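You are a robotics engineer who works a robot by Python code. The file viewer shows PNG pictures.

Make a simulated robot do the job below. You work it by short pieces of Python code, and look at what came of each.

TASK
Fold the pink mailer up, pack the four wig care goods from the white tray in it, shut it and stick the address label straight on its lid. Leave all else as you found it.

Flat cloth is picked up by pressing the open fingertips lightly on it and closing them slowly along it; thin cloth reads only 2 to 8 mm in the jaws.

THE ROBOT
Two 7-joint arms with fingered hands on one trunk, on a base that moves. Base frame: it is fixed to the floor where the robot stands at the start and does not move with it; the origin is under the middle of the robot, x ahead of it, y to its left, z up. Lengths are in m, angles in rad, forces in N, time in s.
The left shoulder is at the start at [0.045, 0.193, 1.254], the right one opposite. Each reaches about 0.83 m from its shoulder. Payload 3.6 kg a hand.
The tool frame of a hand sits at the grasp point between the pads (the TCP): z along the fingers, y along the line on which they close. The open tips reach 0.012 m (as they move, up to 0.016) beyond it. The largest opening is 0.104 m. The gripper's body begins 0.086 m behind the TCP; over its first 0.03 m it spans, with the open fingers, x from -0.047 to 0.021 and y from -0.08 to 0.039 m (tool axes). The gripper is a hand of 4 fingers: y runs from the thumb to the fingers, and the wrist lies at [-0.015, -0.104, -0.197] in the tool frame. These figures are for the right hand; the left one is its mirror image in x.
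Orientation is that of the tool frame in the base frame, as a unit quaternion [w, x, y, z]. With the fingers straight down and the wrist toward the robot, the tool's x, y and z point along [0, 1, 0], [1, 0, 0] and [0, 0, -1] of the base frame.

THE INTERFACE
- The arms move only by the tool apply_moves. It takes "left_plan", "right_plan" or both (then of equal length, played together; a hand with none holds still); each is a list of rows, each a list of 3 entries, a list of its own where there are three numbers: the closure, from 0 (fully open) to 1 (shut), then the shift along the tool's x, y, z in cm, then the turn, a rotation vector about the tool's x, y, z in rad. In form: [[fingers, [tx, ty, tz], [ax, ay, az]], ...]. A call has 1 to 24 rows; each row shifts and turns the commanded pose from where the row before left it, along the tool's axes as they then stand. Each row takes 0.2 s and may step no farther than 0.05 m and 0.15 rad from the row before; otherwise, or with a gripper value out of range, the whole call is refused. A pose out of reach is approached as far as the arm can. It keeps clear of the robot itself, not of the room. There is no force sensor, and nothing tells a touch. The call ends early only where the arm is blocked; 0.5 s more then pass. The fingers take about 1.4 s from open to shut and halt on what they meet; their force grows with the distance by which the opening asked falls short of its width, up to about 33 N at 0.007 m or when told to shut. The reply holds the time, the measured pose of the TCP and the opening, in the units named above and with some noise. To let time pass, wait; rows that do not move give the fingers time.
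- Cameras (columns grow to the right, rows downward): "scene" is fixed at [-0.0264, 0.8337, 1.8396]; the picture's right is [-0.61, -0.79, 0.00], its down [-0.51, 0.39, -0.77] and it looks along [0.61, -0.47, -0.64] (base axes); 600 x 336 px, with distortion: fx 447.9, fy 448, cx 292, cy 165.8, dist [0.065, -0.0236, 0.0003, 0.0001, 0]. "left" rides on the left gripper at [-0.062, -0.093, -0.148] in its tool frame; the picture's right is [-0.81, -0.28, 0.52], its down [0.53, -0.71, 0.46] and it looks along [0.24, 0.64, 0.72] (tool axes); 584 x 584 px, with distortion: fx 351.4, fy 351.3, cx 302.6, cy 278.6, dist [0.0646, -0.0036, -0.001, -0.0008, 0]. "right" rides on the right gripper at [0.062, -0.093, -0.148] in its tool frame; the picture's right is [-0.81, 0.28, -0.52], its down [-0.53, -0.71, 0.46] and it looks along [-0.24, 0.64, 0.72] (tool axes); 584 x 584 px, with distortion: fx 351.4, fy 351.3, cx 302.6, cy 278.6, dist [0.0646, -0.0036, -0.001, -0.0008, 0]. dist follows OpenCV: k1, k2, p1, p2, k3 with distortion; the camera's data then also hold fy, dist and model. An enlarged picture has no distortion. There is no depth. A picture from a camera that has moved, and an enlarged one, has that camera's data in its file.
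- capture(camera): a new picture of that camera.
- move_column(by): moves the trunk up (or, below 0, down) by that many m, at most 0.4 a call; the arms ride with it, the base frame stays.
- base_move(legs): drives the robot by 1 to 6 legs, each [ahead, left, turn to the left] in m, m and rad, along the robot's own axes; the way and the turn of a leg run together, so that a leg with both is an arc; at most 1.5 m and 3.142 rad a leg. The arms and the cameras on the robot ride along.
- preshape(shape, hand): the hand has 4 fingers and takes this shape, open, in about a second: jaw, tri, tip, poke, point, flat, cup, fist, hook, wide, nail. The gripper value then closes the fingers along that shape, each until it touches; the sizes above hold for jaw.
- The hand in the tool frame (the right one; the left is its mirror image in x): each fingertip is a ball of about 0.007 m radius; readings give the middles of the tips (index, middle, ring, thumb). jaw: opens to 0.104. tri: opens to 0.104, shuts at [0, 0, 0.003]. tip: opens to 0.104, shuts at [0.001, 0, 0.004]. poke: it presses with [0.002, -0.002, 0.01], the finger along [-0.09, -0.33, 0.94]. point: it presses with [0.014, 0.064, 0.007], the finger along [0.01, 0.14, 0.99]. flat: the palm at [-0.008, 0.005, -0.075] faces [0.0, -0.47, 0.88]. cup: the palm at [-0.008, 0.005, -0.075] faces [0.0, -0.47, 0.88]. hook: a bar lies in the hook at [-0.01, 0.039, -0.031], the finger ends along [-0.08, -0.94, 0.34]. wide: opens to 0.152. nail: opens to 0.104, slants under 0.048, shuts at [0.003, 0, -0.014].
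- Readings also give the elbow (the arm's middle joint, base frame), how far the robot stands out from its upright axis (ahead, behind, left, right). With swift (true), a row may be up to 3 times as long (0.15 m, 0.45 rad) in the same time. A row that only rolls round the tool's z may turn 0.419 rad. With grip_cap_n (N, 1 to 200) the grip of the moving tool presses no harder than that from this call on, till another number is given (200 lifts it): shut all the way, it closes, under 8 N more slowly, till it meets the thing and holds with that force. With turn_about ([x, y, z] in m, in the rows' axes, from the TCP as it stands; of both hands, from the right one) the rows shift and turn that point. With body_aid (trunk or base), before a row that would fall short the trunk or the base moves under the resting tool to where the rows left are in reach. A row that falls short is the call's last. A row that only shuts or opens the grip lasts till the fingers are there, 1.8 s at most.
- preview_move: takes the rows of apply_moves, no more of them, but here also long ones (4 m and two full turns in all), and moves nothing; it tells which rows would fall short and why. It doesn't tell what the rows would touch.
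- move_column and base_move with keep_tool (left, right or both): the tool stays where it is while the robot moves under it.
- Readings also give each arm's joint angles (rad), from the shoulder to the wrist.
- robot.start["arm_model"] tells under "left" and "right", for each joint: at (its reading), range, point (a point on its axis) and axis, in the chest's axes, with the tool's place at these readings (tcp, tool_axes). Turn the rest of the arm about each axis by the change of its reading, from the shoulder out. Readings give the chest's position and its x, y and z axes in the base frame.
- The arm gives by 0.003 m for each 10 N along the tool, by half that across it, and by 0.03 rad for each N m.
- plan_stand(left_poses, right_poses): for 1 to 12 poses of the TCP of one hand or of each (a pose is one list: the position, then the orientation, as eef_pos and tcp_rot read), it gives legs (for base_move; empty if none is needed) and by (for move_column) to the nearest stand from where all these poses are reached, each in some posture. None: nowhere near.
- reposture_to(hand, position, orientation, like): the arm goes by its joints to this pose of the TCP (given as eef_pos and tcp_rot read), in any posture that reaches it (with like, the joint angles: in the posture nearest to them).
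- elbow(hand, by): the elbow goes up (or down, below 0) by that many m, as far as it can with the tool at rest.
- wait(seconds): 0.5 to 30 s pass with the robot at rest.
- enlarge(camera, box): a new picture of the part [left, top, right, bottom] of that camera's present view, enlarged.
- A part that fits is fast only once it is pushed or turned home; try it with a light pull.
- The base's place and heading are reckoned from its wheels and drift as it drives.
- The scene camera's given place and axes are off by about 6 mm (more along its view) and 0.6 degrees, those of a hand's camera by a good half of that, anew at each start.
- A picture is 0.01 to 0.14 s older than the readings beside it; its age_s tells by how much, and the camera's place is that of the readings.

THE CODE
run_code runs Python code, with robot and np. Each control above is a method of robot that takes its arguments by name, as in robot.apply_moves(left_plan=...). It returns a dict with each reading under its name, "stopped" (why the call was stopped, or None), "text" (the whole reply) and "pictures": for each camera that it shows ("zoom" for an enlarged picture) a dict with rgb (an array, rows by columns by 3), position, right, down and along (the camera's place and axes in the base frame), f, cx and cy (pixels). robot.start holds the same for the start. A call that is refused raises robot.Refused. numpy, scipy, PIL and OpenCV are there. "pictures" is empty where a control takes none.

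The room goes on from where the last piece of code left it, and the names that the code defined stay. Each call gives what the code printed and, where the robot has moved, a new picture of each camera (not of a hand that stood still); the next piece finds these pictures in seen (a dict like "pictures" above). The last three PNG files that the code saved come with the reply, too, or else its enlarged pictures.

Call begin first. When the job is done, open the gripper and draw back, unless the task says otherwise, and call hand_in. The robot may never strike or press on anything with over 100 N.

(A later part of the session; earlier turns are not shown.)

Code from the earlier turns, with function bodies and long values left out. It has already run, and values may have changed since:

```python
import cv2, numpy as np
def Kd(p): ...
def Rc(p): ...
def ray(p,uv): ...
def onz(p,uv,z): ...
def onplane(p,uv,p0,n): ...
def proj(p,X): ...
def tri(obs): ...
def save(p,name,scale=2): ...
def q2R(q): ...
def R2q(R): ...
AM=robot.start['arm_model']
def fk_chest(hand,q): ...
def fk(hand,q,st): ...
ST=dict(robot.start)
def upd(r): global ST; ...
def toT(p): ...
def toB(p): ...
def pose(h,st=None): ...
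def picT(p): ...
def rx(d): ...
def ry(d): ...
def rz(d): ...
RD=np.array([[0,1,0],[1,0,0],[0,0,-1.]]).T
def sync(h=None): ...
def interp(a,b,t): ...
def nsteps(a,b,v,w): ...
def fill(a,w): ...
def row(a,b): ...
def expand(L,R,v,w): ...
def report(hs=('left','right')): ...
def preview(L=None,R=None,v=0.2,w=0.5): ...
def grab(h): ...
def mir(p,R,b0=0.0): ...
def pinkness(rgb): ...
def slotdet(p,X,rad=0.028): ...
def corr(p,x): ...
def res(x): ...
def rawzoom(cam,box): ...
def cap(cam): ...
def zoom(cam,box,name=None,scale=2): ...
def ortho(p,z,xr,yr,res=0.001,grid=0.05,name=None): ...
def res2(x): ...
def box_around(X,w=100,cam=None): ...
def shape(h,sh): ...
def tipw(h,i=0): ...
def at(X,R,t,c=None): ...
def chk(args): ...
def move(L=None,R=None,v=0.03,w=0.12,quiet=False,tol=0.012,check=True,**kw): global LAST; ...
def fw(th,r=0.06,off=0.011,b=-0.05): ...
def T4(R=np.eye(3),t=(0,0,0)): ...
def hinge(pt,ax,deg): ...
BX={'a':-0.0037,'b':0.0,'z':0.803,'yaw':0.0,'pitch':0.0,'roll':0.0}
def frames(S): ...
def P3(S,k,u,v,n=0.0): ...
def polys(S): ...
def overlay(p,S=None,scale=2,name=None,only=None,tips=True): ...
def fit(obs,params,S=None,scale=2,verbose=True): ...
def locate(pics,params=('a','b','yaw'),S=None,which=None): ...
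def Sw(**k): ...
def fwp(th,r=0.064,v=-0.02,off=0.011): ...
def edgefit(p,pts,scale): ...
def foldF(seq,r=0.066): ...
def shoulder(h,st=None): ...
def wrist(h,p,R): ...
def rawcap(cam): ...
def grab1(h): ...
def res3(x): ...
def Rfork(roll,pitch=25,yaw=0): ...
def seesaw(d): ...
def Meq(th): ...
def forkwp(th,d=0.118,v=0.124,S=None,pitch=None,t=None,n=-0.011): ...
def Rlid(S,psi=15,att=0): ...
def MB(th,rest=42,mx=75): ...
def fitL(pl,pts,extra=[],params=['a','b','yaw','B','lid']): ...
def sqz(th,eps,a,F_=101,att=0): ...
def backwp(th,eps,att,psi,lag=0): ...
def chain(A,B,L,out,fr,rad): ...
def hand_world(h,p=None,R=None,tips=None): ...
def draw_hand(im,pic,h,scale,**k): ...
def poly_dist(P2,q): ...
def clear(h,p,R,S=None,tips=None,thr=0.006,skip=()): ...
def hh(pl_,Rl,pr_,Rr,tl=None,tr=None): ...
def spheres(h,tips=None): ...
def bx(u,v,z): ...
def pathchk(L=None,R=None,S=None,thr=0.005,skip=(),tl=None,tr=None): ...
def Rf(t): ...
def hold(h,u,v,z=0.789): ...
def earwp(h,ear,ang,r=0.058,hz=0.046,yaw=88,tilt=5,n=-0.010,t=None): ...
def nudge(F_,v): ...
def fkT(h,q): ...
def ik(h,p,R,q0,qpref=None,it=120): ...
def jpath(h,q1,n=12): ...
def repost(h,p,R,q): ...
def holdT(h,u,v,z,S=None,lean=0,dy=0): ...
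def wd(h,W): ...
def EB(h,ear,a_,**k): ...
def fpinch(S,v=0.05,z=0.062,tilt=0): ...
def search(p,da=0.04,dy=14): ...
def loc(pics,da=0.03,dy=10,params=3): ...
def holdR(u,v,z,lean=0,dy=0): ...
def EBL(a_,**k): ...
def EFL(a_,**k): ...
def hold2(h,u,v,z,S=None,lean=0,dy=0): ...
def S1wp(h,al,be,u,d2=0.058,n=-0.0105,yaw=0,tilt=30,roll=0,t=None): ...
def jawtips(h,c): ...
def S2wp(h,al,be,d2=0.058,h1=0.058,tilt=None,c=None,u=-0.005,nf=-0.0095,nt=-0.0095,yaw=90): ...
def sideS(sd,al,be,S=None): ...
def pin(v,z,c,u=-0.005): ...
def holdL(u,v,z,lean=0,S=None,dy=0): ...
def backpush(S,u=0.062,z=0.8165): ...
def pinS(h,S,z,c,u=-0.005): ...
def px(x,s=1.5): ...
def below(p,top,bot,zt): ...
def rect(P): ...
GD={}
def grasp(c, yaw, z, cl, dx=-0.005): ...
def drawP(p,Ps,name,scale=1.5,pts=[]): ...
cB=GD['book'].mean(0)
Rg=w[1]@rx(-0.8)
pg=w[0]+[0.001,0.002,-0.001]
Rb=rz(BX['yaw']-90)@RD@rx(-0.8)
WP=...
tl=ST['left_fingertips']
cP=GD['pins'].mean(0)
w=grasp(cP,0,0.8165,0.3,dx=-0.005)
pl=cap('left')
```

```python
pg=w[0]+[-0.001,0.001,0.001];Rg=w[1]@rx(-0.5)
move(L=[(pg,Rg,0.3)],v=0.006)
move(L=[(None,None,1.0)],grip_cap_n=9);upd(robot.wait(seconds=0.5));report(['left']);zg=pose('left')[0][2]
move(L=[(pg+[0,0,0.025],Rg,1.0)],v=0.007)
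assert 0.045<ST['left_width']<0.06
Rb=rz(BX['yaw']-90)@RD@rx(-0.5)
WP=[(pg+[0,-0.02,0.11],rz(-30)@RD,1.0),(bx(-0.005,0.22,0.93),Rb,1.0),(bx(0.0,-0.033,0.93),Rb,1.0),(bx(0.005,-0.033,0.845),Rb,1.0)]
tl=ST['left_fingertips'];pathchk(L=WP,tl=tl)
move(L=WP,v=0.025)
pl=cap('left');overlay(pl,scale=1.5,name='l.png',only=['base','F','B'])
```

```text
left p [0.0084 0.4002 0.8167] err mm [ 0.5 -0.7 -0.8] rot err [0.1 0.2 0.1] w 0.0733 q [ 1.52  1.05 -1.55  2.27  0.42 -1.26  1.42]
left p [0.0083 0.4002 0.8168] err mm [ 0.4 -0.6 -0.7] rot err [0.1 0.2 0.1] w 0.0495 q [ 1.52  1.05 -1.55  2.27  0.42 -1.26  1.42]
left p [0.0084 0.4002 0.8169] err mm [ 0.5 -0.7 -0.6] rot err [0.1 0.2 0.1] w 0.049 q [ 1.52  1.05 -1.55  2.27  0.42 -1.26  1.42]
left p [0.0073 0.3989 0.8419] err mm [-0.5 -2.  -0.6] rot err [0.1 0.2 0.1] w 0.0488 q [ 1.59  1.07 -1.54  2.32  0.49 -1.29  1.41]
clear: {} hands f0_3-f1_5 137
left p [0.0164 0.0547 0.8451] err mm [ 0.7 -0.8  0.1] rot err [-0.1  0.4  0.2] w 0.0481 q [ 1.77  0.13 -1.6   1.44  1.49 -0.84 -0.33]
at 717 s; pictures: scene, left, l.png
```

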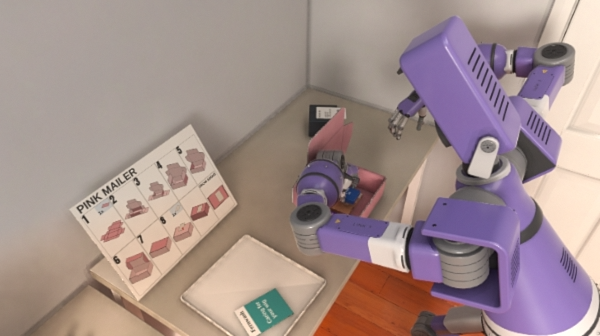

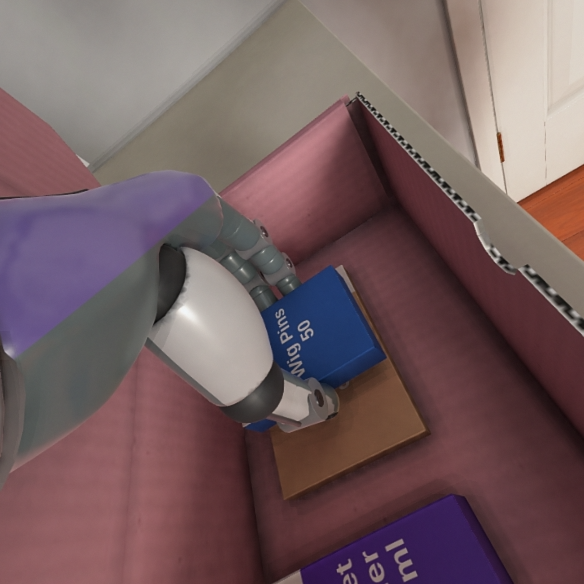

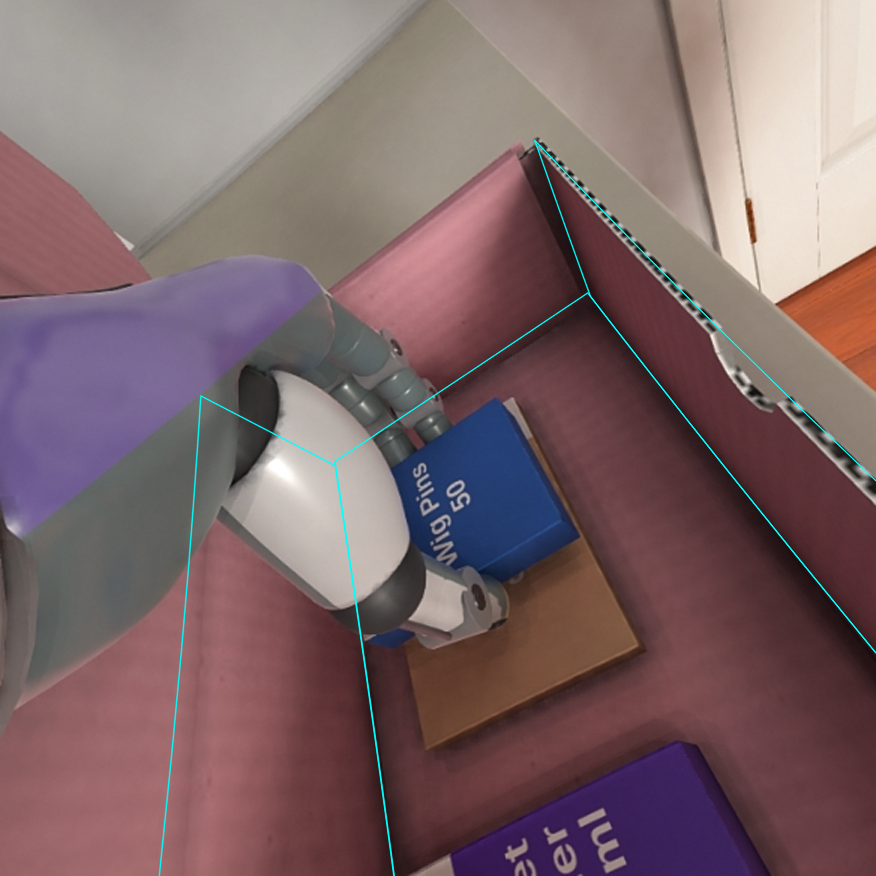

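```python
move(L=[(bx(0.005,-0.033,0.8283),Rb,1.0)],v=0.005)
move(L=[(None,None,0.38)])
move(L=[(bx(0.003,-0.033,0.86),Rb,0.38)],v=0.012)
move(L=[(bx(0.0,-0.03,0.93),Rb,0.38)])
del GD['pins']
move(L=[(bx(0.0,0.30,0.93),rz(-100)@RD,0.3)])
shape('left','wide');move(L=[(None,None,0.08)])
w=grasp(cB,-116.1,0.806,0.08,dx=-0.003)
move(L=[(w[0]+[0,0,0.07],w[1],0.08),(w[0]+[0,0,0.014],w[1],0.08)])
pl=cap('left');drawP(pl,GD.values(),'l.png',pts=[w[0]+w[1]@np.array(t) for t in ST['left_fingertips']]);print(ST['left_fingertips'])
```

```text
left p [0.0168 0.0544 0.8284] err mm [ 1.2 -1.1  0.1] rot err [-0.1  0.4  0.2] w 0.0482 q [ 1.76  0.13 -1.63  1.42  1.5  -0.8  -0.35]
left p [0.0168 0.0544 0.8287] err mm [ 1.2 -1.1  0.4] rot err [-0.1  0.4  0.2] w 0.0659 q [ 1.76  0.13 -1.63  1.42  1.5  -0.8  -0.34]
left p [0.0132 0.0549 0.8594] err mm [-0.5 -0.5 -0.6] rot err [-0.2  0.2  0.2] w 0.0659 q [ 1.81  0.14 -1.6   1.48  1.5  -0.85 -0.29]
left p [0.0103 0.0575 0.9288] err mm [-0.4 -0.9 -1.2] rot err [-0.2  0.2  0.2] w 0.0659 q [ 1.93  0.17 -1.54  1.57  1.57 -0.94 -0.22]
left p [0.0129 0.3873 0.9275] err mm [ 1.2 -1.2 -2.5] rot err [ 0. -0.  0.] w 0.0753 q [ 1.82  1.02 -1.39  1.81  2.   -1.23 -1.07]
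left p [0.0133 0.387  0.9274] err mm [ 1.5 -1.5 -2.6] rot err [0.2 0.2 0. ] w 0.1395 q [ 1.82  1.02 -1.39  1.81  1.99 -1.23 -1.06]
left p [0.0203 0.5291 0.8196] err mm [-0.2 -1.  -0.4] rot err [-0.3  0.1  0.1] w 0.1402 q [ 1.64  1.03 -1.44  1.33  2.06 -1.45 -1.85]
[[-0.0063, 0.0757, -0.0091], [0.0117, 0.0769, -0.0082], [0.0279, 0.0777, -0.0122], [-0.0002, -0.0779, -0.0083]]
at 728 s; pictures: scene, left, l.png
```

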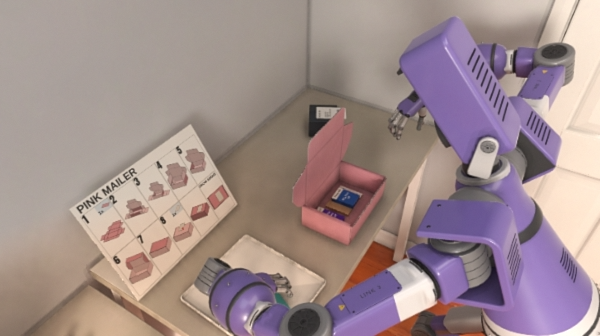

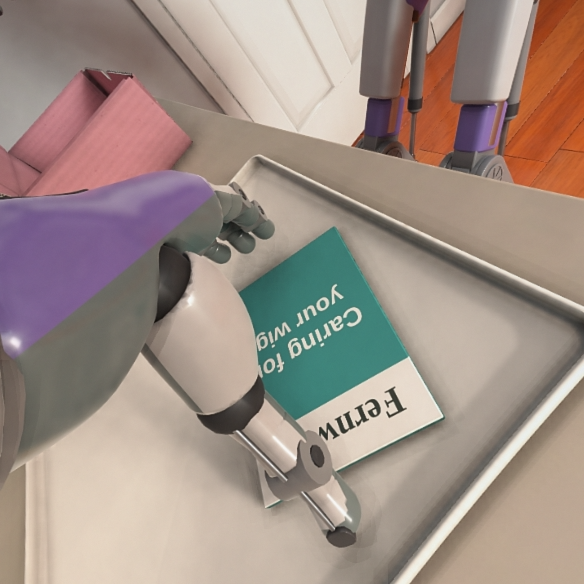

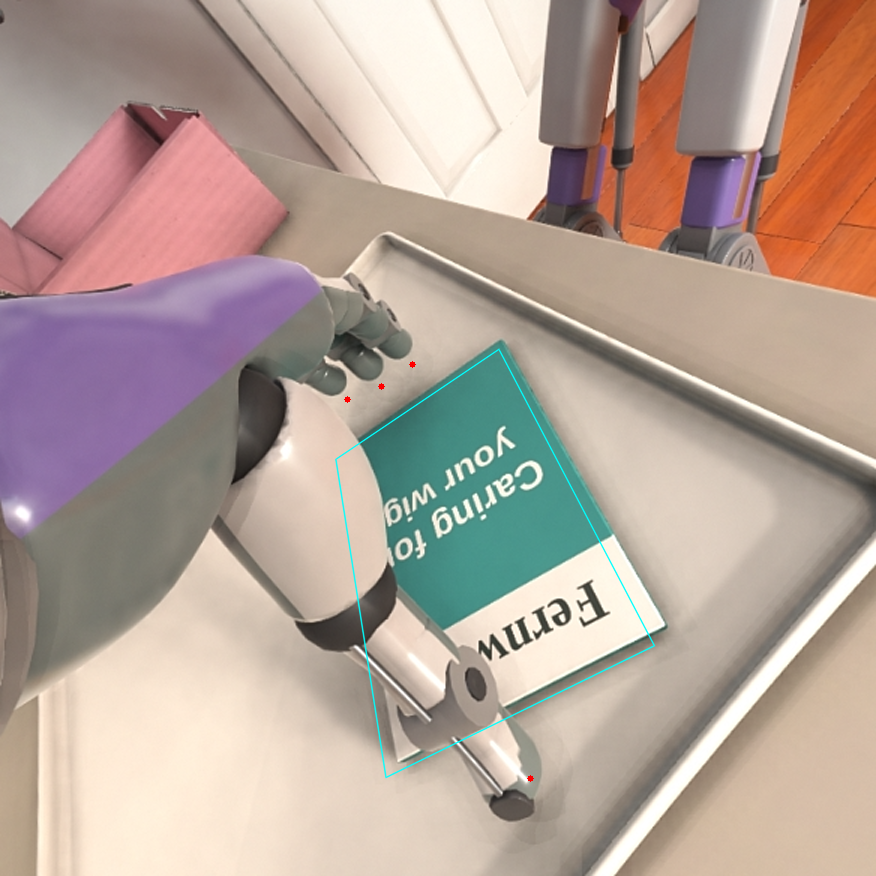

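```python
A,B_,C_=[onz(pl,px(x),0.8065) for x in [(503,341),(666,628),(397,762)]]
GD['book']=rect([A,B_,C_,A+C_-B_]);cB=GD['book'].mean(0)
e=B_-A;yB=np.degrees(np.arctan2(-e[1],-e[0]));print(yB)
w=grasp(cB,yB,0.8045,0.12,dx=-0.002);Rg=w[1]@rx(-0.3);pg=w[0]
move(L=[(pg+[0,0,0.008],Rg,0.12)],v=0.005);move(L=[(pg,Rg,0.12)],v=0.003)
move(L=[(None,None,1.0)],grip_cap_n=9);upd(robot.wait(seconds=0.7));report(['left'])
print(ST['left_fingertips'])
zoom('left',[200,200,520,560],'z1.png',1.4)
move(L=[(pg+[0,0,0.016],Rg,1.0)],v=0.004)
zoom('left',[200,200,520,560],'z2.png',1.4)
```

```text
c [0.0185 0.5286 0.8065] e1 0.1238 @64.6 e2 0.0892 @-25.7
[[-0.0482, 0.4921], [0.0049, 0.6039], [0.0853, 0.5652], [0.0321, 0.4533]]
-115.41763446598993
left p [0.0177 0.5286 0.8112] err mm [ 1.  -0.9 -1.3] rot err [ 0.2 -0.1  0.1] w 0.1332 q [ 1.62  1.04 -1.44  1.34  2.06 -1.42 -1.85]
left p [0.0168 0.5279 0.8045] err mm [ 0.1 -1.5  0. ] rot err [-0.2 -0.1  0.1] w 0.1341 q [ 1.61  1.03 -1.43  1.32  2.06 -1.42 -1.87]
left p [0.0172 0.527  0.8058] err mm [ 0.5 -2.4  1.3] rot err [-0.5  0.1 -0.1] w 0.1257 q [ 1.61  1.03 -1.43  1.32  2.07 -1.42 -1.87]
left p [0.0157 0.5259 0.8087] err mm [-1.  -3.6  4.2] rot err [-1.2  0.1 -0.2] w 0.1199 q [ 1.61  1.03 -1.43  1.31  2.08 -1.43 -1.88]
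[[-0.0063, 0.0633, 0.002], [0.0098, 0.0706, -0.0014], [0.0265, 0.065, -0.0026], [-0.0004, -0.0717, -0.0055]]
left p [0.0169 0.5291 0.8209] err mm [ 0.2 -0.4  0.4] rot err [ 0.2 -0.1  0.1] w 0.1128 q [ 1.63  1.04 -1.42  1.35  2.06 -1.44 -1.83]
at 733 s; pictures: scene, left, z1.png, z2.png
```

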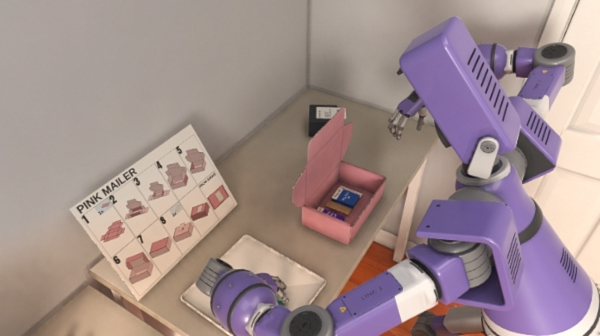

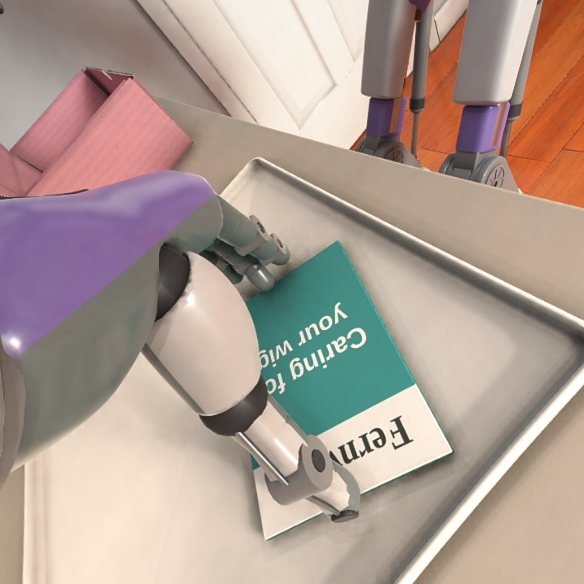

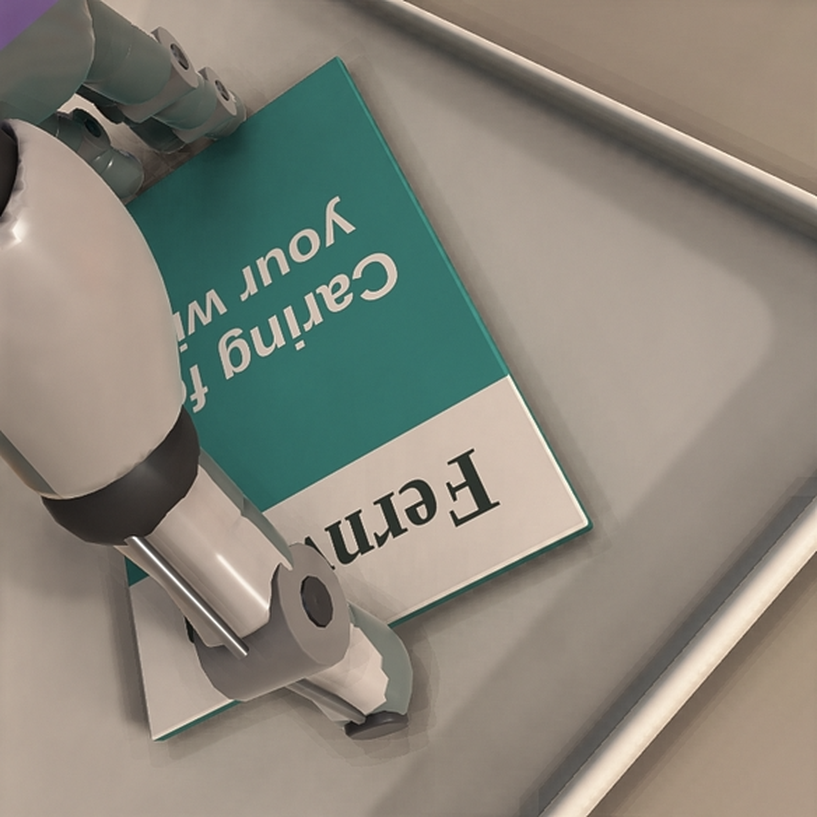

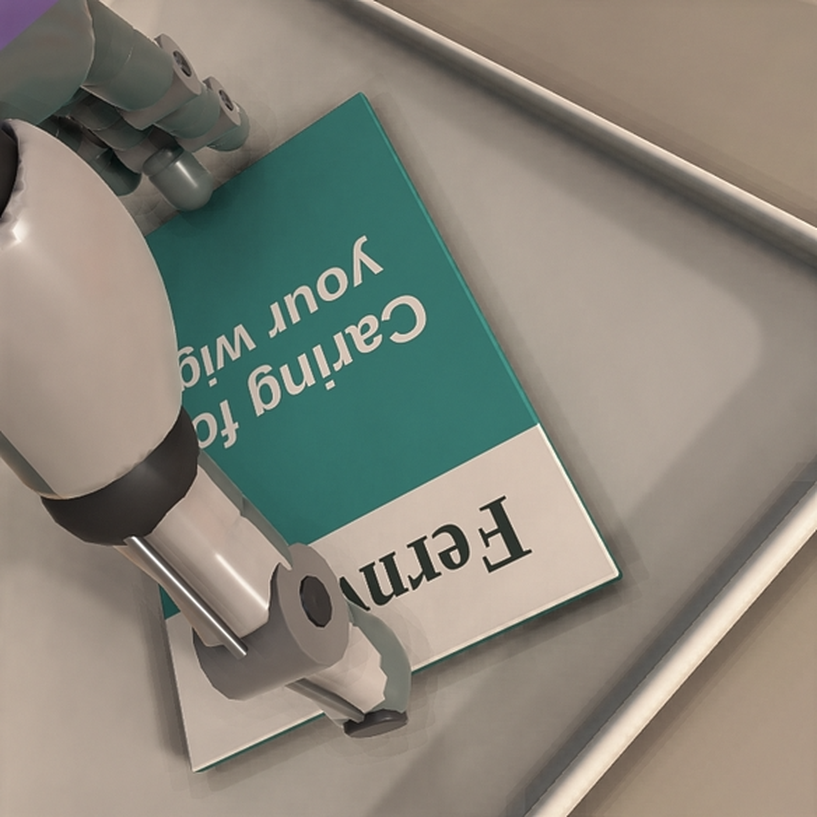

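```python
move(L=[(pg+[0,0,0.022],Rg,0.10)],v=0.01)
move(L=[(None,None,0.17)]);upd(robot.wait(seconds=0.5))
print(ST['left_width'],ST['left_fingertips'])
zb=zoom('left',[200,200,520,560],'z1.png',1.5)
```

```text
left p [0.0158 0.5276 0.8265] err mm [-0.9 -1.9  0. ] rot err [ 0.2 -0.1 -0.1] w 0.1409 q [ 1.64  1.05 -1.41  1.37  2.06 -1.45 -1.82]
left p [0.0158 0.5277 0.8263] err mm [-1.  -1.8 -0.2] rot err [ 0.2 -0.1  0.1] w 0.1255 q [ 1.64  1.05 -1.41  1.37  2.06 -1.45 -1.82]
0.1254 [[-0.0053, 0.0704, -0.0034], [0.0105, 0.0704, -0.0015], [0.0282, 0.0713, -0.0068], [-0.0003, -0.0697, -0.0041]]
at 737 s; pictures: scene, left, z1.png
```

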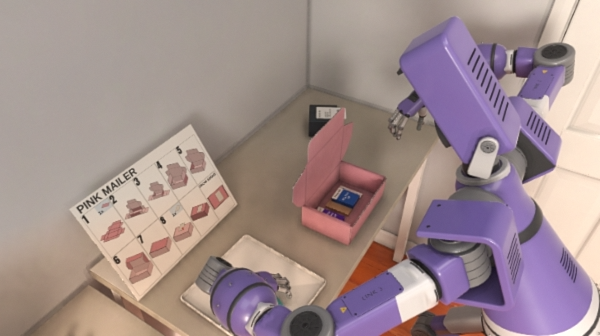

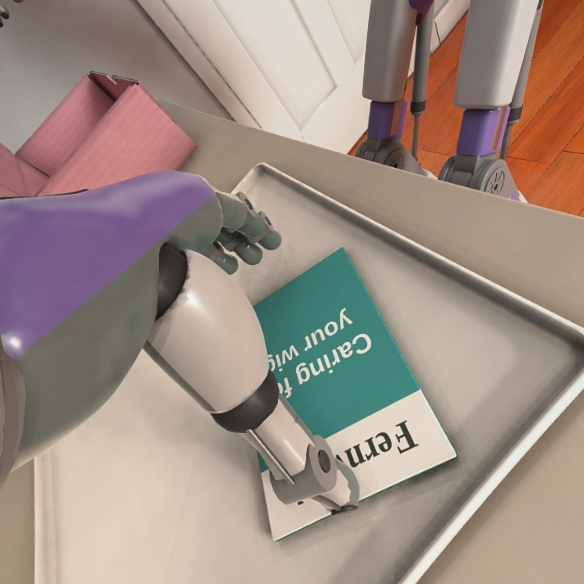

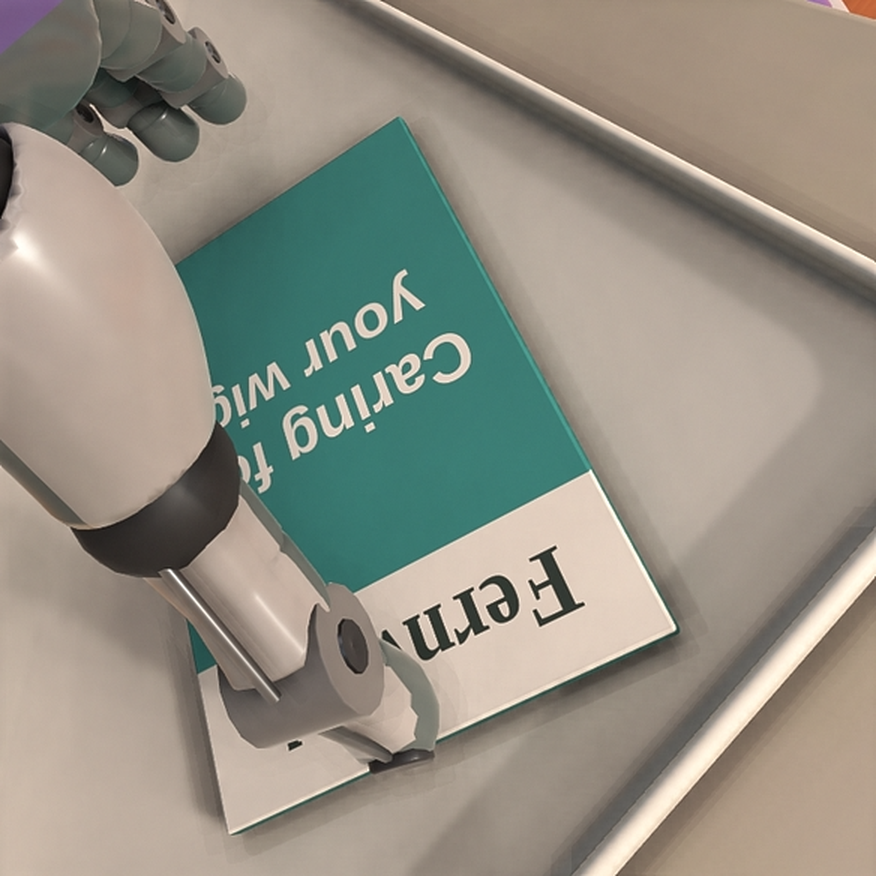

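```python
A,B_,C_=[onz(zb,px(x),0.8065) for x in [(401,117),(677,630),(229,833)]]
GD['book']=rect([A,B_,C_,A+C_-B_]);cB=GD['book'].mean(0)
e=B_-A;yB=np.degrees(np.arctan2(-e[1],-e[0]));print(yB)
w=grasp(cB,yB,0.8052,0.17,dx=-0.002);Rg=w[1]@rx(-1.3);pg=w[0]+[0.0003,0.001,0]
move(L=[(pg+[0,0,0.008],Rg,0.17)],v=0.005)
Xc=[rz(-yB)@(tipw('left',i)-cB) for i in range(4)];print(np.round(Xc,4))
move(L=[(pg,Rg,0.17)],v=0.003)
Xc=[rz(-yB)@(tipw('left',i)-cB) for i in range(4)];print(np.round(Xc,4))
zoom('left',[200,200,520,560],'z1.png',1.4)
```

```text
c [0.0225 0.5387 0.8065] e1 0.1233 @64.7 e2 0.0885 @-25.4
[[-0.0438, 0.502], [0.009, 0.6135], [0.0889, 0.5755], [0.0361, 0.464]]
-115.34091315027976
left p [0.0211 0.5394 0.8114] err mm [ 0.1 -1.2 -1.8] rot err [ 0.2  0.3 -0.1] w 0.1254 q [ 1.61  1.02 -1.41  1.26  2.07 -1.48 -1.9 ]
[[ 0.0703 -0.007   0.0099]
 [ 0.0704  0.0088  0.0079]
 [ 0.0707  0.0266  0.0121]
 [-0.0697 -0.0017  0.0075]]
left p [0.0206 0.5394 0.8074] err mm [-0.5 -1.2  2.2] rot err [ 0.1  0.2 -0. ] w 0.1259 q [ 1.6   1.02 -1.41  1.25  2.07 -1.46 -1.9 ]
[[ 0.0706 -0.0074  0.0059]
 [ 0.0708  0.0086  0.005 ]
 [ 0.0708  0.0262  0.0082]
 [-0.071  -0.0011  0.0036]]
at 740 s; pictures: scene, left, z1.png
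```

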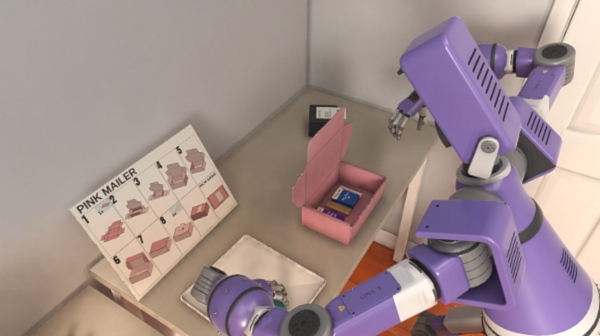

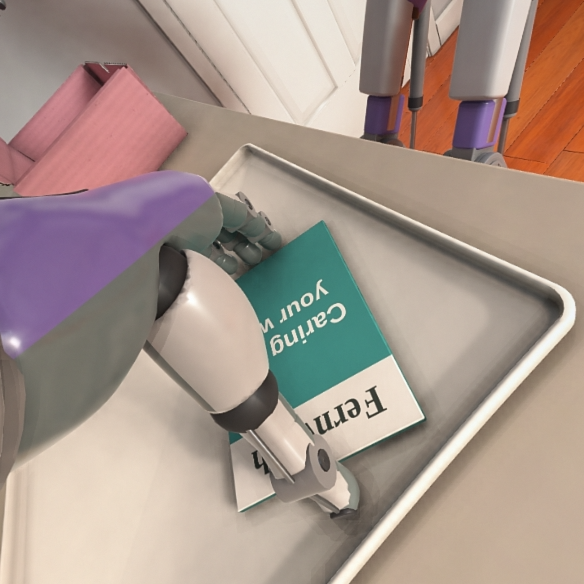

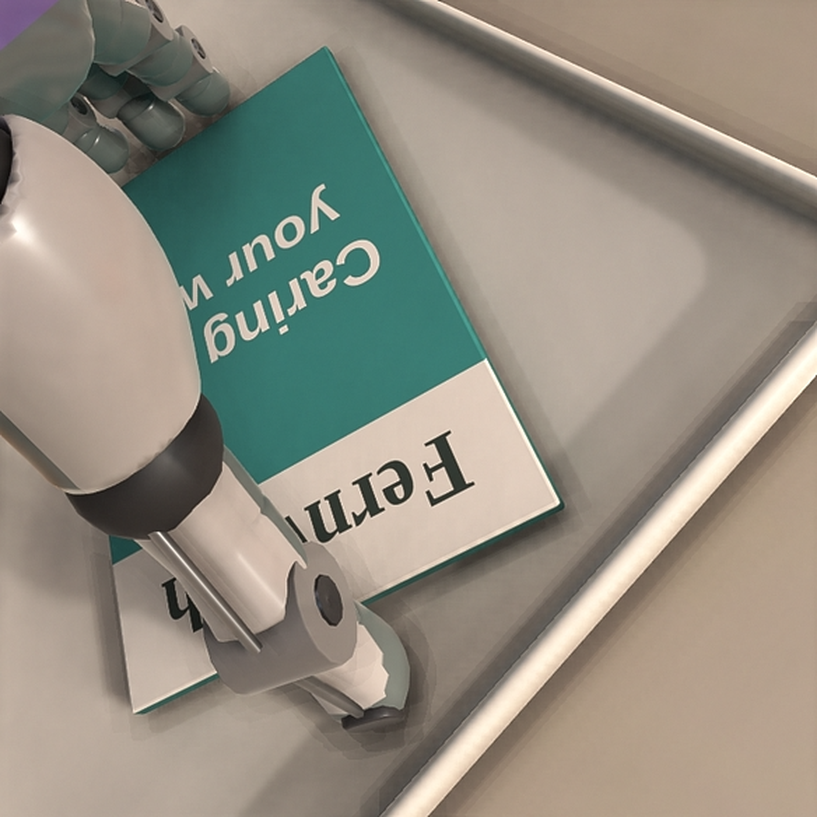

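```python
move(L=[(None,None,1.0)],grip_cap_n=14);upd(robot.wait(seconds=0.5));report(['left'])
Xc=[rz(-yB)@(tipw('left',i)-cB) for i in range(4)];print(np.round(Xc,4))
zoom('left',[200,200,520,560],'z1.png',1.4)
move(L=[(pg+[0,0,0.014],Rg,1.0)],v=0.004)
Xc=[rz(-yB)@(tipw('left',i)-cB) for i in range(4)];print(np.round(Xc,4))
zoom('left',[200,200,520,560],'z2.png',1.4)
```

```text
left p [0.02   0.5383 0.8088] err mm [-1.  -2.3  3.6] rot err [-0.4  0.2 -0. ] w 0.1207 q [ 1.6   1.01 -1.4   1.25  2.07 -1.47 -1.91]
left p [0.0199 0.538  0.8092] err mm [-1.1 -2.6  4. ] rot err [-0.8  0.3 -0.1] w 0.1212 q [ 1.6   1.01 -1.4   1.24  2.08 -1.48 -1.92]
[[ 0.0678 -0.0075  0.0069]
 [ 0.0711  0.0085  0.0048]
 [ 0.0666  0.0259  0.0074]
 [-0.0694 -0.0015  0.0042]]
left p [0.0204 0.5396 0.8182] err mm [-0.6 -1.  -1. ] rot err [ 0.1  0.2 -0. ] w 0.1122 q [ 1.62  1.03 -1.4   1.27  2.07 -1.48 -1.88]
[[ 0.0612 -0.0084  0.0119]
 [ 0.0576  0.0083  0.0101]
 [ 0.064   0.0246  0.015 ]
 [-0.0587 -0.0027  0.011 ]]
at 742 s; pictures: scene, left, z1.png, z2.png
```

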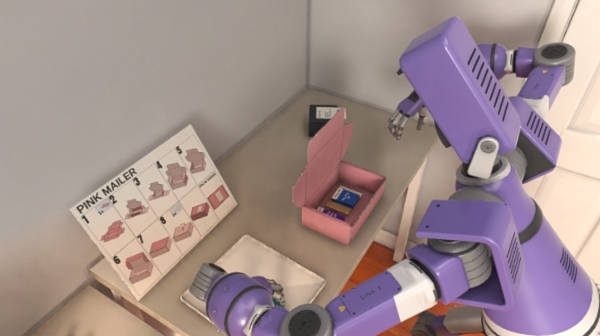

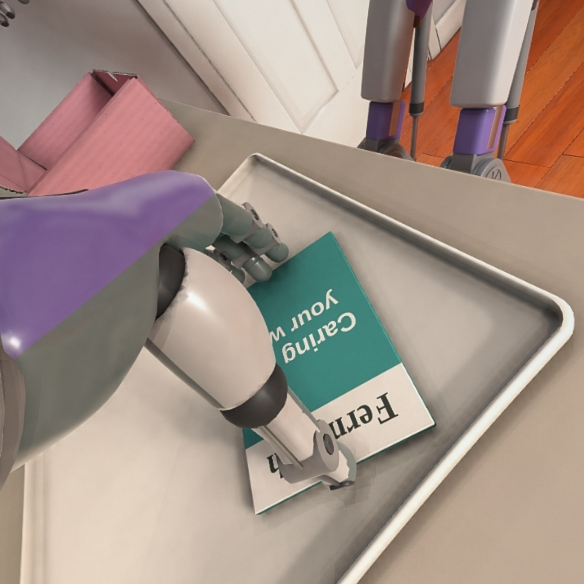

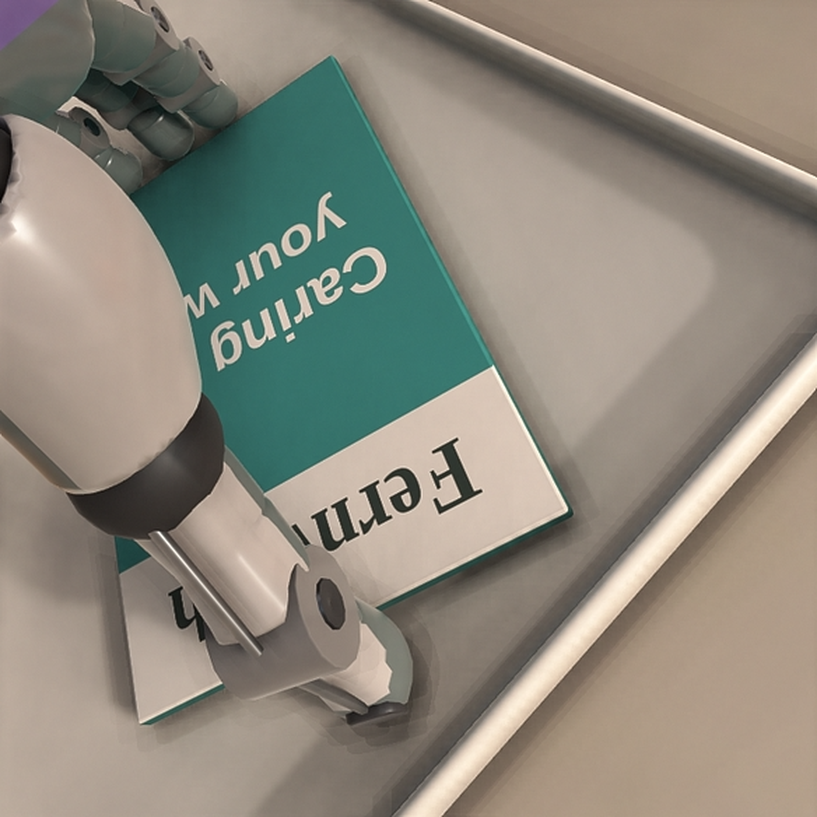

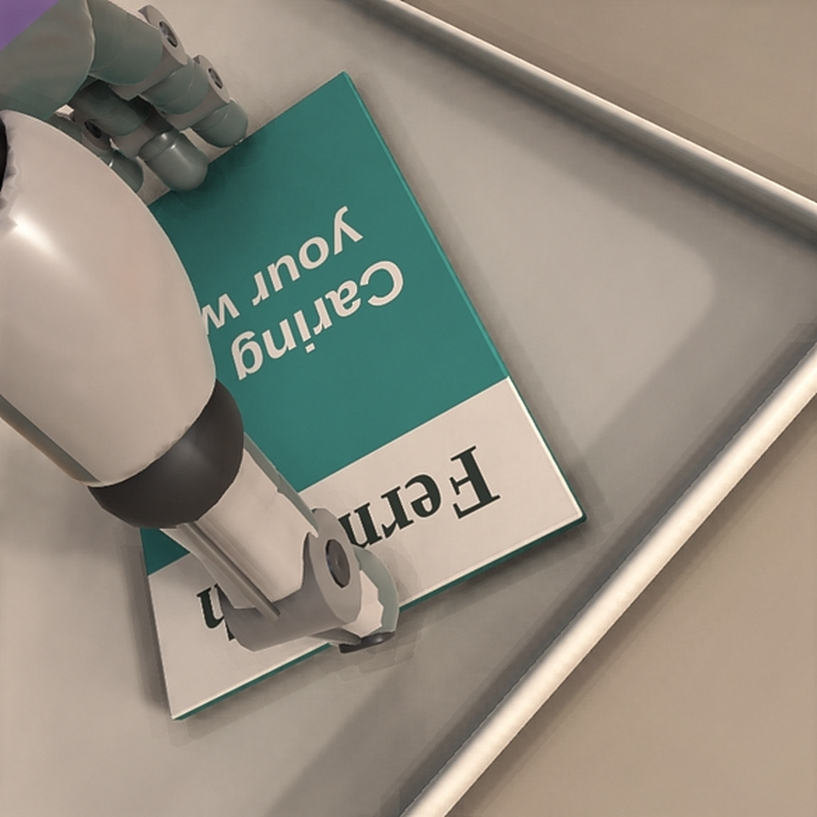

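```python
move(L=[(pg+[0,0,0.03],Rg,0.15)],v=0.01)
za=zoom('left',[470,240,584,370],'z1.png',1.4)
zc=zoom('left',[215,130,315,230],'z2.png',1.4)
zoom('left',[280,430,390,540],'z3.png',1.4)
```

```text
left p [0.0216 0.5404 0.8353] err mm [ 0.5 -0.2  0.1] rot err [ 0.1  0.2 -0. ] w 0.1321 q [ 1.64  1.04 -1.38  1.3   2.07 -1.51 -1.86]
at 743 s; pictures: scene, left, z1.png, z2.png, z3.png
```

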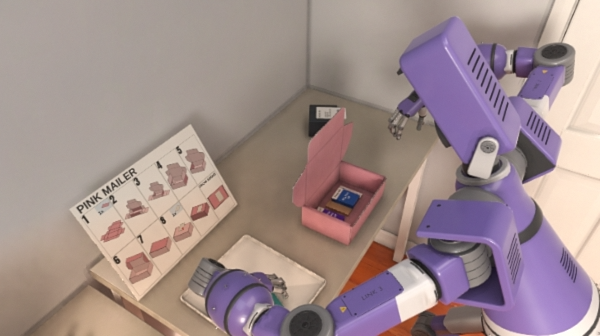

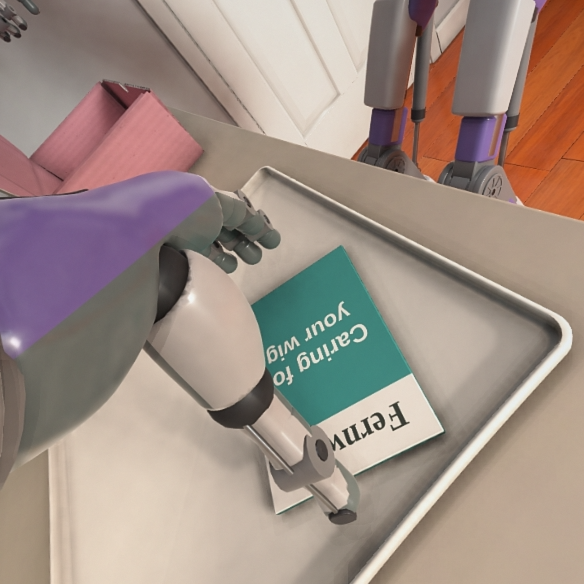

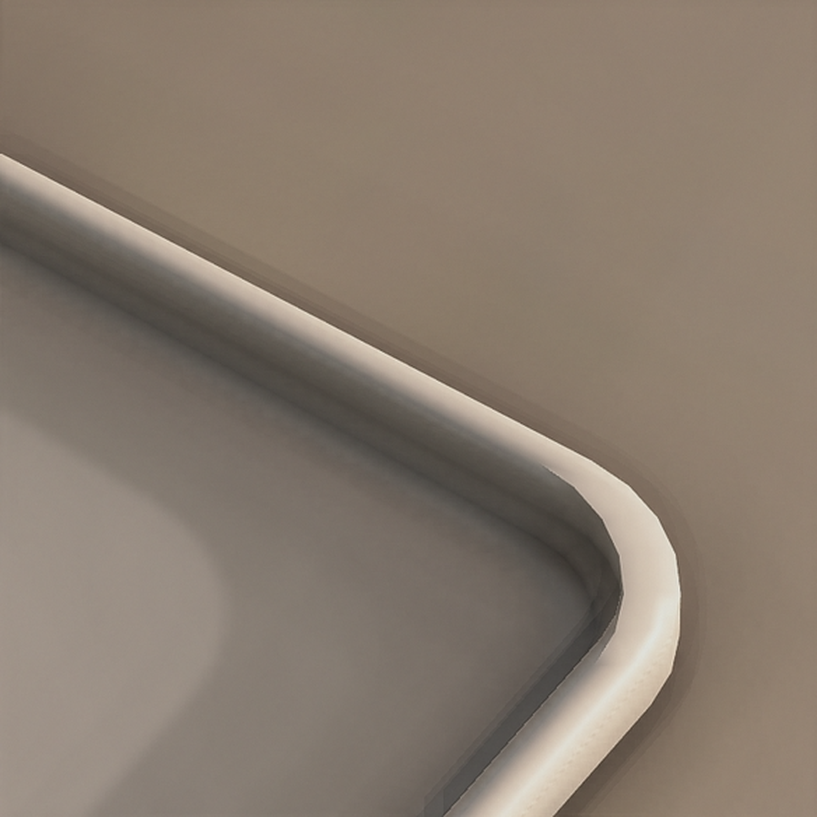

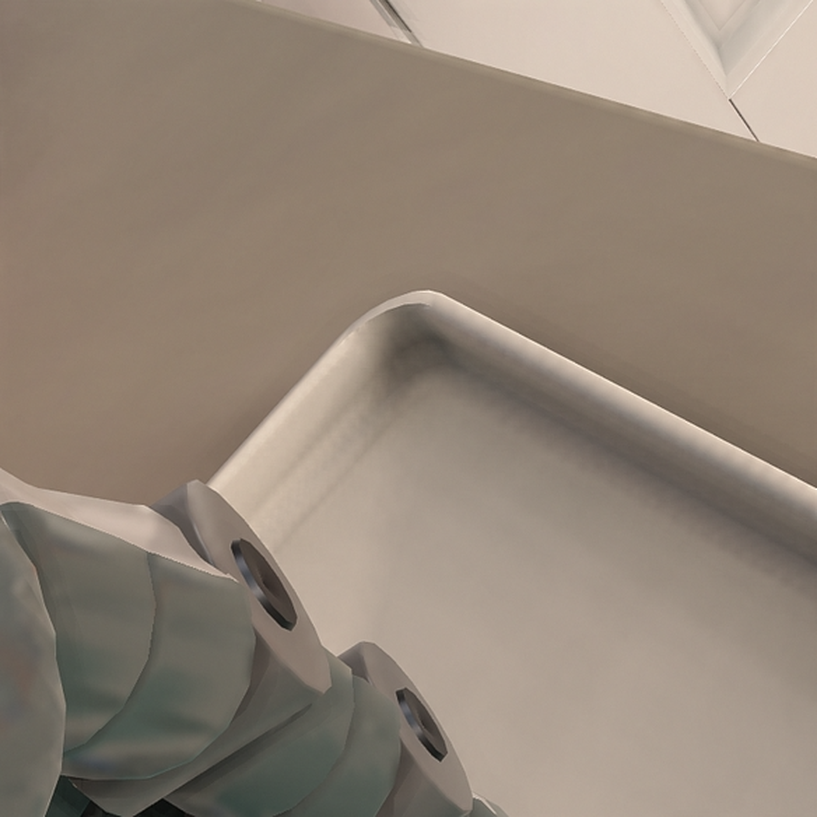

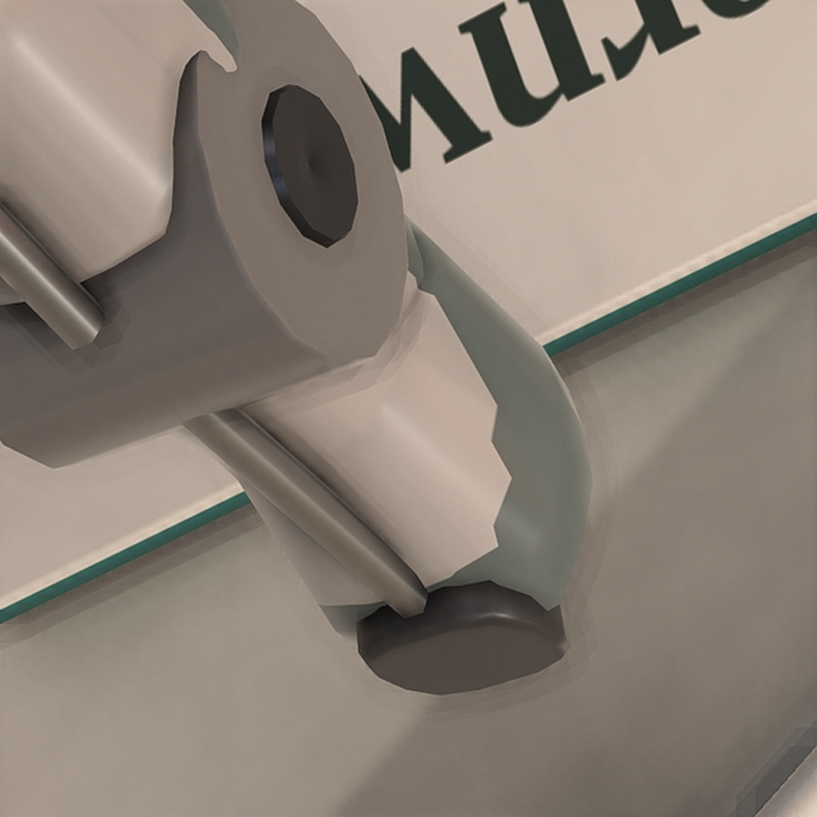

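```python
move(L=[(None,None,0.14)]);upd(robot.wait(seconds=0.4));T14=np.array(ST['left_fingertips'])
move(L=[(None,None,0.2)]);upd(robot.wait(seconds=0.4));T20=np.array(ST['left_fingertips'])
move(L=[(None,None,0.14)])
print(T14,T20);print(AM['left']['range'])
def tiltgrip(c,yaw,z,phi,T,cl):
    d=T[0]-T[3];d/=np.linalg.norm(d);zz=np.array([0,0,1.])-d*d[2];zz/=np.linalg.norm(zz)
    Rt=np.stack([np.cross(d,zz),d,zz],1)
    R=rz(yaw)@rx(0)@RD@ry(phi)@Rt.T
    return at([c[0],c[1],z],R,(T[0]+T[3])/2,cl)
for phi in (48,-48):
    w=tiltgrip(cB,yB,0.82,phi,T14,0.14);print(phi,np.round([w[0]+w[1]@t for t in T14],4),'wrist',w[0]+w[1]@np.array([0.015,-0.104,-0.197]),'cam',w[0]+w[1]@np.array([-0.062,-0.098,-0.155]))
    print(preview(L=[(w[0]+[0,0,0.03],w[1],0.14),w])[:400])
```

```text
left p [0.0215 0.5403 0.835 ] err mm [ 0.5 -0.3 -0.2] rot err [ 0.1  0.2 -0. ] w 0.1309 q [ 1.64  1.04 -1.38  1.3   2.07 -1.51 -1.86]
Traceback (most recent call last):
  File "code152", line 1, in <module>
    move(L=[(None,None,0.14)]);upd(robot.wait(seconds=0.4));T14=np.array(ST['left_fingertips'])
                                   ~~~~~~~~~~^^^^^^^^^^^^^
Refused: 0.4 is not a number from 0.5 to 30
at 744 s; pictures: scene
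```

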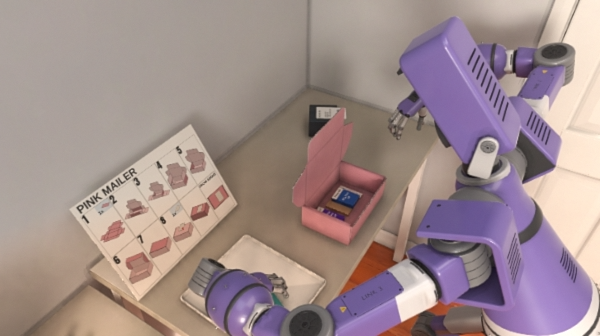

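```python
def tipsavg(h,n=2):
    o=[]
    for _ in range(n): upd(robot.wait(seconds=0.5));o.append(ST[h+'_fingertips'])
    return np.mean(o,0)
T14=tipsavg('left')
move(L=[(None,None,0.2)]);T20=tipsavg('left')
move(L=[(None,None,0.14)])
print(T14,T20);print(AM['left']['range'])
def tiltgrip(c,yaw,z,phi,T,cl):
    d=T[0]-T[3];d/=np.linalg.norm(d);zz=np.array([0,0,1.])-d*d[2];zz/=np.linalg.norm(zz)
    Rt=np.stack([np.cross(d,zz),d,zz],1)
    R=rz(yaw)@RD@ry(phi)@Rt.T
    return at([c[0],c[1],z],R,(T[0]+T[3])/2,cl)
for phi in (48,-48):
    w=tiltgrip(cB,yB,0.82,phi,T14,0.14);print(phi,np.round([w[0]+w[1]@t for t in T14],4),'wrist',w[0]+w[1]@np.array([0.015,-0.104,-0.197]),'cam',w[0]+w[1]@np.array([-0.062,-0.098,-0.155]))
    print(preview(L=[(w[0]+[0,0,0.03],w[1],0.14),w])[:400])
```

```text
left p [0.0215 0.5402 0.835 ] err mm [ 0.5 -0.4 -0.2] rot err [ 0.   0.3 -0. ] w 0.1194 q [ 1.64  1.04 -1.38  1.3   2.07 -1.51 -1.86]
left p [0.0215 0.5402 0.8349] err mm [ 0.5 -0.4 -0.3] rot err [ 0.   0.3 -0. ] w 0.1312 q [ 1.64  1.04 -1.38  1.3   2.07 -1.51 -1.86]
[[-0.0057  0.0718 -0.0058]
 [ 0.0108  0.0721 -0.0053]
 [ 0.0277  0.0729 -0.0082]
 [ 0.0004 -0.0735 -0.0063]] [[-0.0055  0.0669 -0.0017]
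 [ 0.01    0.069  -0.0014]
 [ 0.0266  0.0686 -0.005 ]
 [-0.0001 -0.0676 -0.0032]]
[[-1.15192, 2.96706], [-0.40143, 2.56563], [-2.56563, 2.56563], [0.03491, 2.51327], [-2.86234, 2.86234], [-2.00713, 2.00713], [-3.00197, 3.00197]]
48 [[-0.0086  0.473   0.82  ]
 [ 0.0019  0.4685  0.8319]
 [ 0.0102  0.4645  0.8464]
 [ 0.0537  0.6044  0.82  ]] wrist [-0.0527  0.6899  0.9574] cam [-0.0749  0.6901  0.8724]
every row is in reach
left fingertips at the last pose, as now bent (base frame): [[0.522, 0.437, 0.819], [0.534, 0.437, 0.831], [0.543, 0.436, 0.846], [0.533, 0.581, 0.819]]
-48 [[-0.0086  0.473   0.82  ]
 [ 0.0012  0.4688  0.8074]
 [ 0.0134  0.463   0.7968]
 [ 0.0537  0.6044  0.82  ]] wrist [0.2033 0.5687 0.9376] cam [0.1247 0.5955 0.9665]
left hand would fall short: row 2, 3 (row 2: joint 6 at its end (1 is at the shoulder); short by 0.001 m and 0.14 rad; the last pose is in reach with the trunk moved by -0.2 m; with body_aid the robot looks for a place from which the rows are in reach)
left fingertips at the last pose, as now bent (base frame): [[0.522, 0.437, 0.819], [0.533, 0.437, 0.806], [0.547, 0.436, 0.795], [0.533, 0.581, 0.
at 748 s; pictures: scene
```

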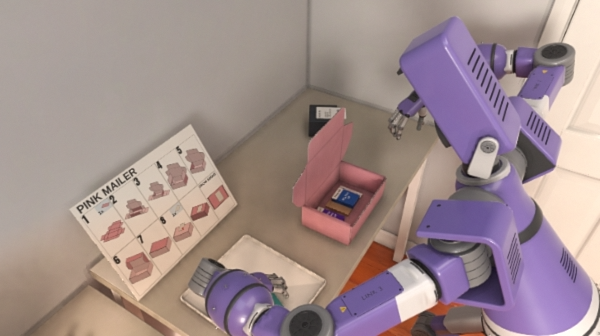

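```python
ax=np.array([np.cos(np.radians(yB)),np.sin(np.radians(yB)),0])
w=grasp(cB,yB,0.8063,0.14,dx=0.0);Rg=w[1]@rx(-1.0);pg=w[0]+[0.0003,0.001,0]-ax*0.001
move(L=[(pg+[0,0,0.008],Rg,0.14)],v=0.008);move(L=[(pg,Rg,0.14)],v=0.004)
move(L=[(pg+ax*0.020,Rg,0.14)],v=0.004)
move(L=[(pg+ax*0.016,Rg,0.14),(pg+ax*0.016+[0,0,0.03],Rg,0.14)],v=0.008)
cB=cB+ax*0.016
w=tiltgrip(cB,yB,0.822,48,T14,0.14)
move(L=[(w[0]+[0,0,0.025],w[1],0.14),w],v=0.015)
pl=cap('left');GD['book']=GD['book']+ax*0.016;drawP(pl,GD.values(),'l.png')
zb=zoom('left',[200,180,560,560],'z1.png',1.5)
```

```text
left p [0.0224 0.539  0.8132] err mm [-0.8 -1.7 -1.1] rot err [-0.2  0.4 -0. ] w 0.1306 q [ 1.64  1.02 -1.44  1.25  2.08 -1.47 -1.9 ]
left p [0.0229 0.5398 0.8052] err mm [-0.4 -0.9 -1.1] rot err [ 0.1  0.3 -0. ] w 0.1312 q [ 1.62  1.01 -1.44  1.24  2.08 -1.46 -1.91]
left p [0.0159 0.5211 0.8069] err mm [ 1.2 -1.4  0.6] rot err [ 0.   0.2 -0. ] w 0.1312 q [ 1.61  1.03 -1.43  1.33  2.07 -1.42 -1.85]
left p [0.0174 0.5256 0.8357] err mm [ 1.  -0.6 -0.6] rot err [ 0.1  0.3 -0. ] w 0.1314 q [ 1.65  1.05 -1.4   1.37  2.07 -1.47 -1.81]
left p [0.0216 0.5204 0.8167] err mm [ 0.6 -0.5 -3.2] rot err [-0.2  0.2 -0.1] w 0.1314 q [ 1.14  1.38 -1.2   1.65  2.65 -0.8  -2.84]
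at 755 s; pictures: scene, left, l.png, z1.png
```

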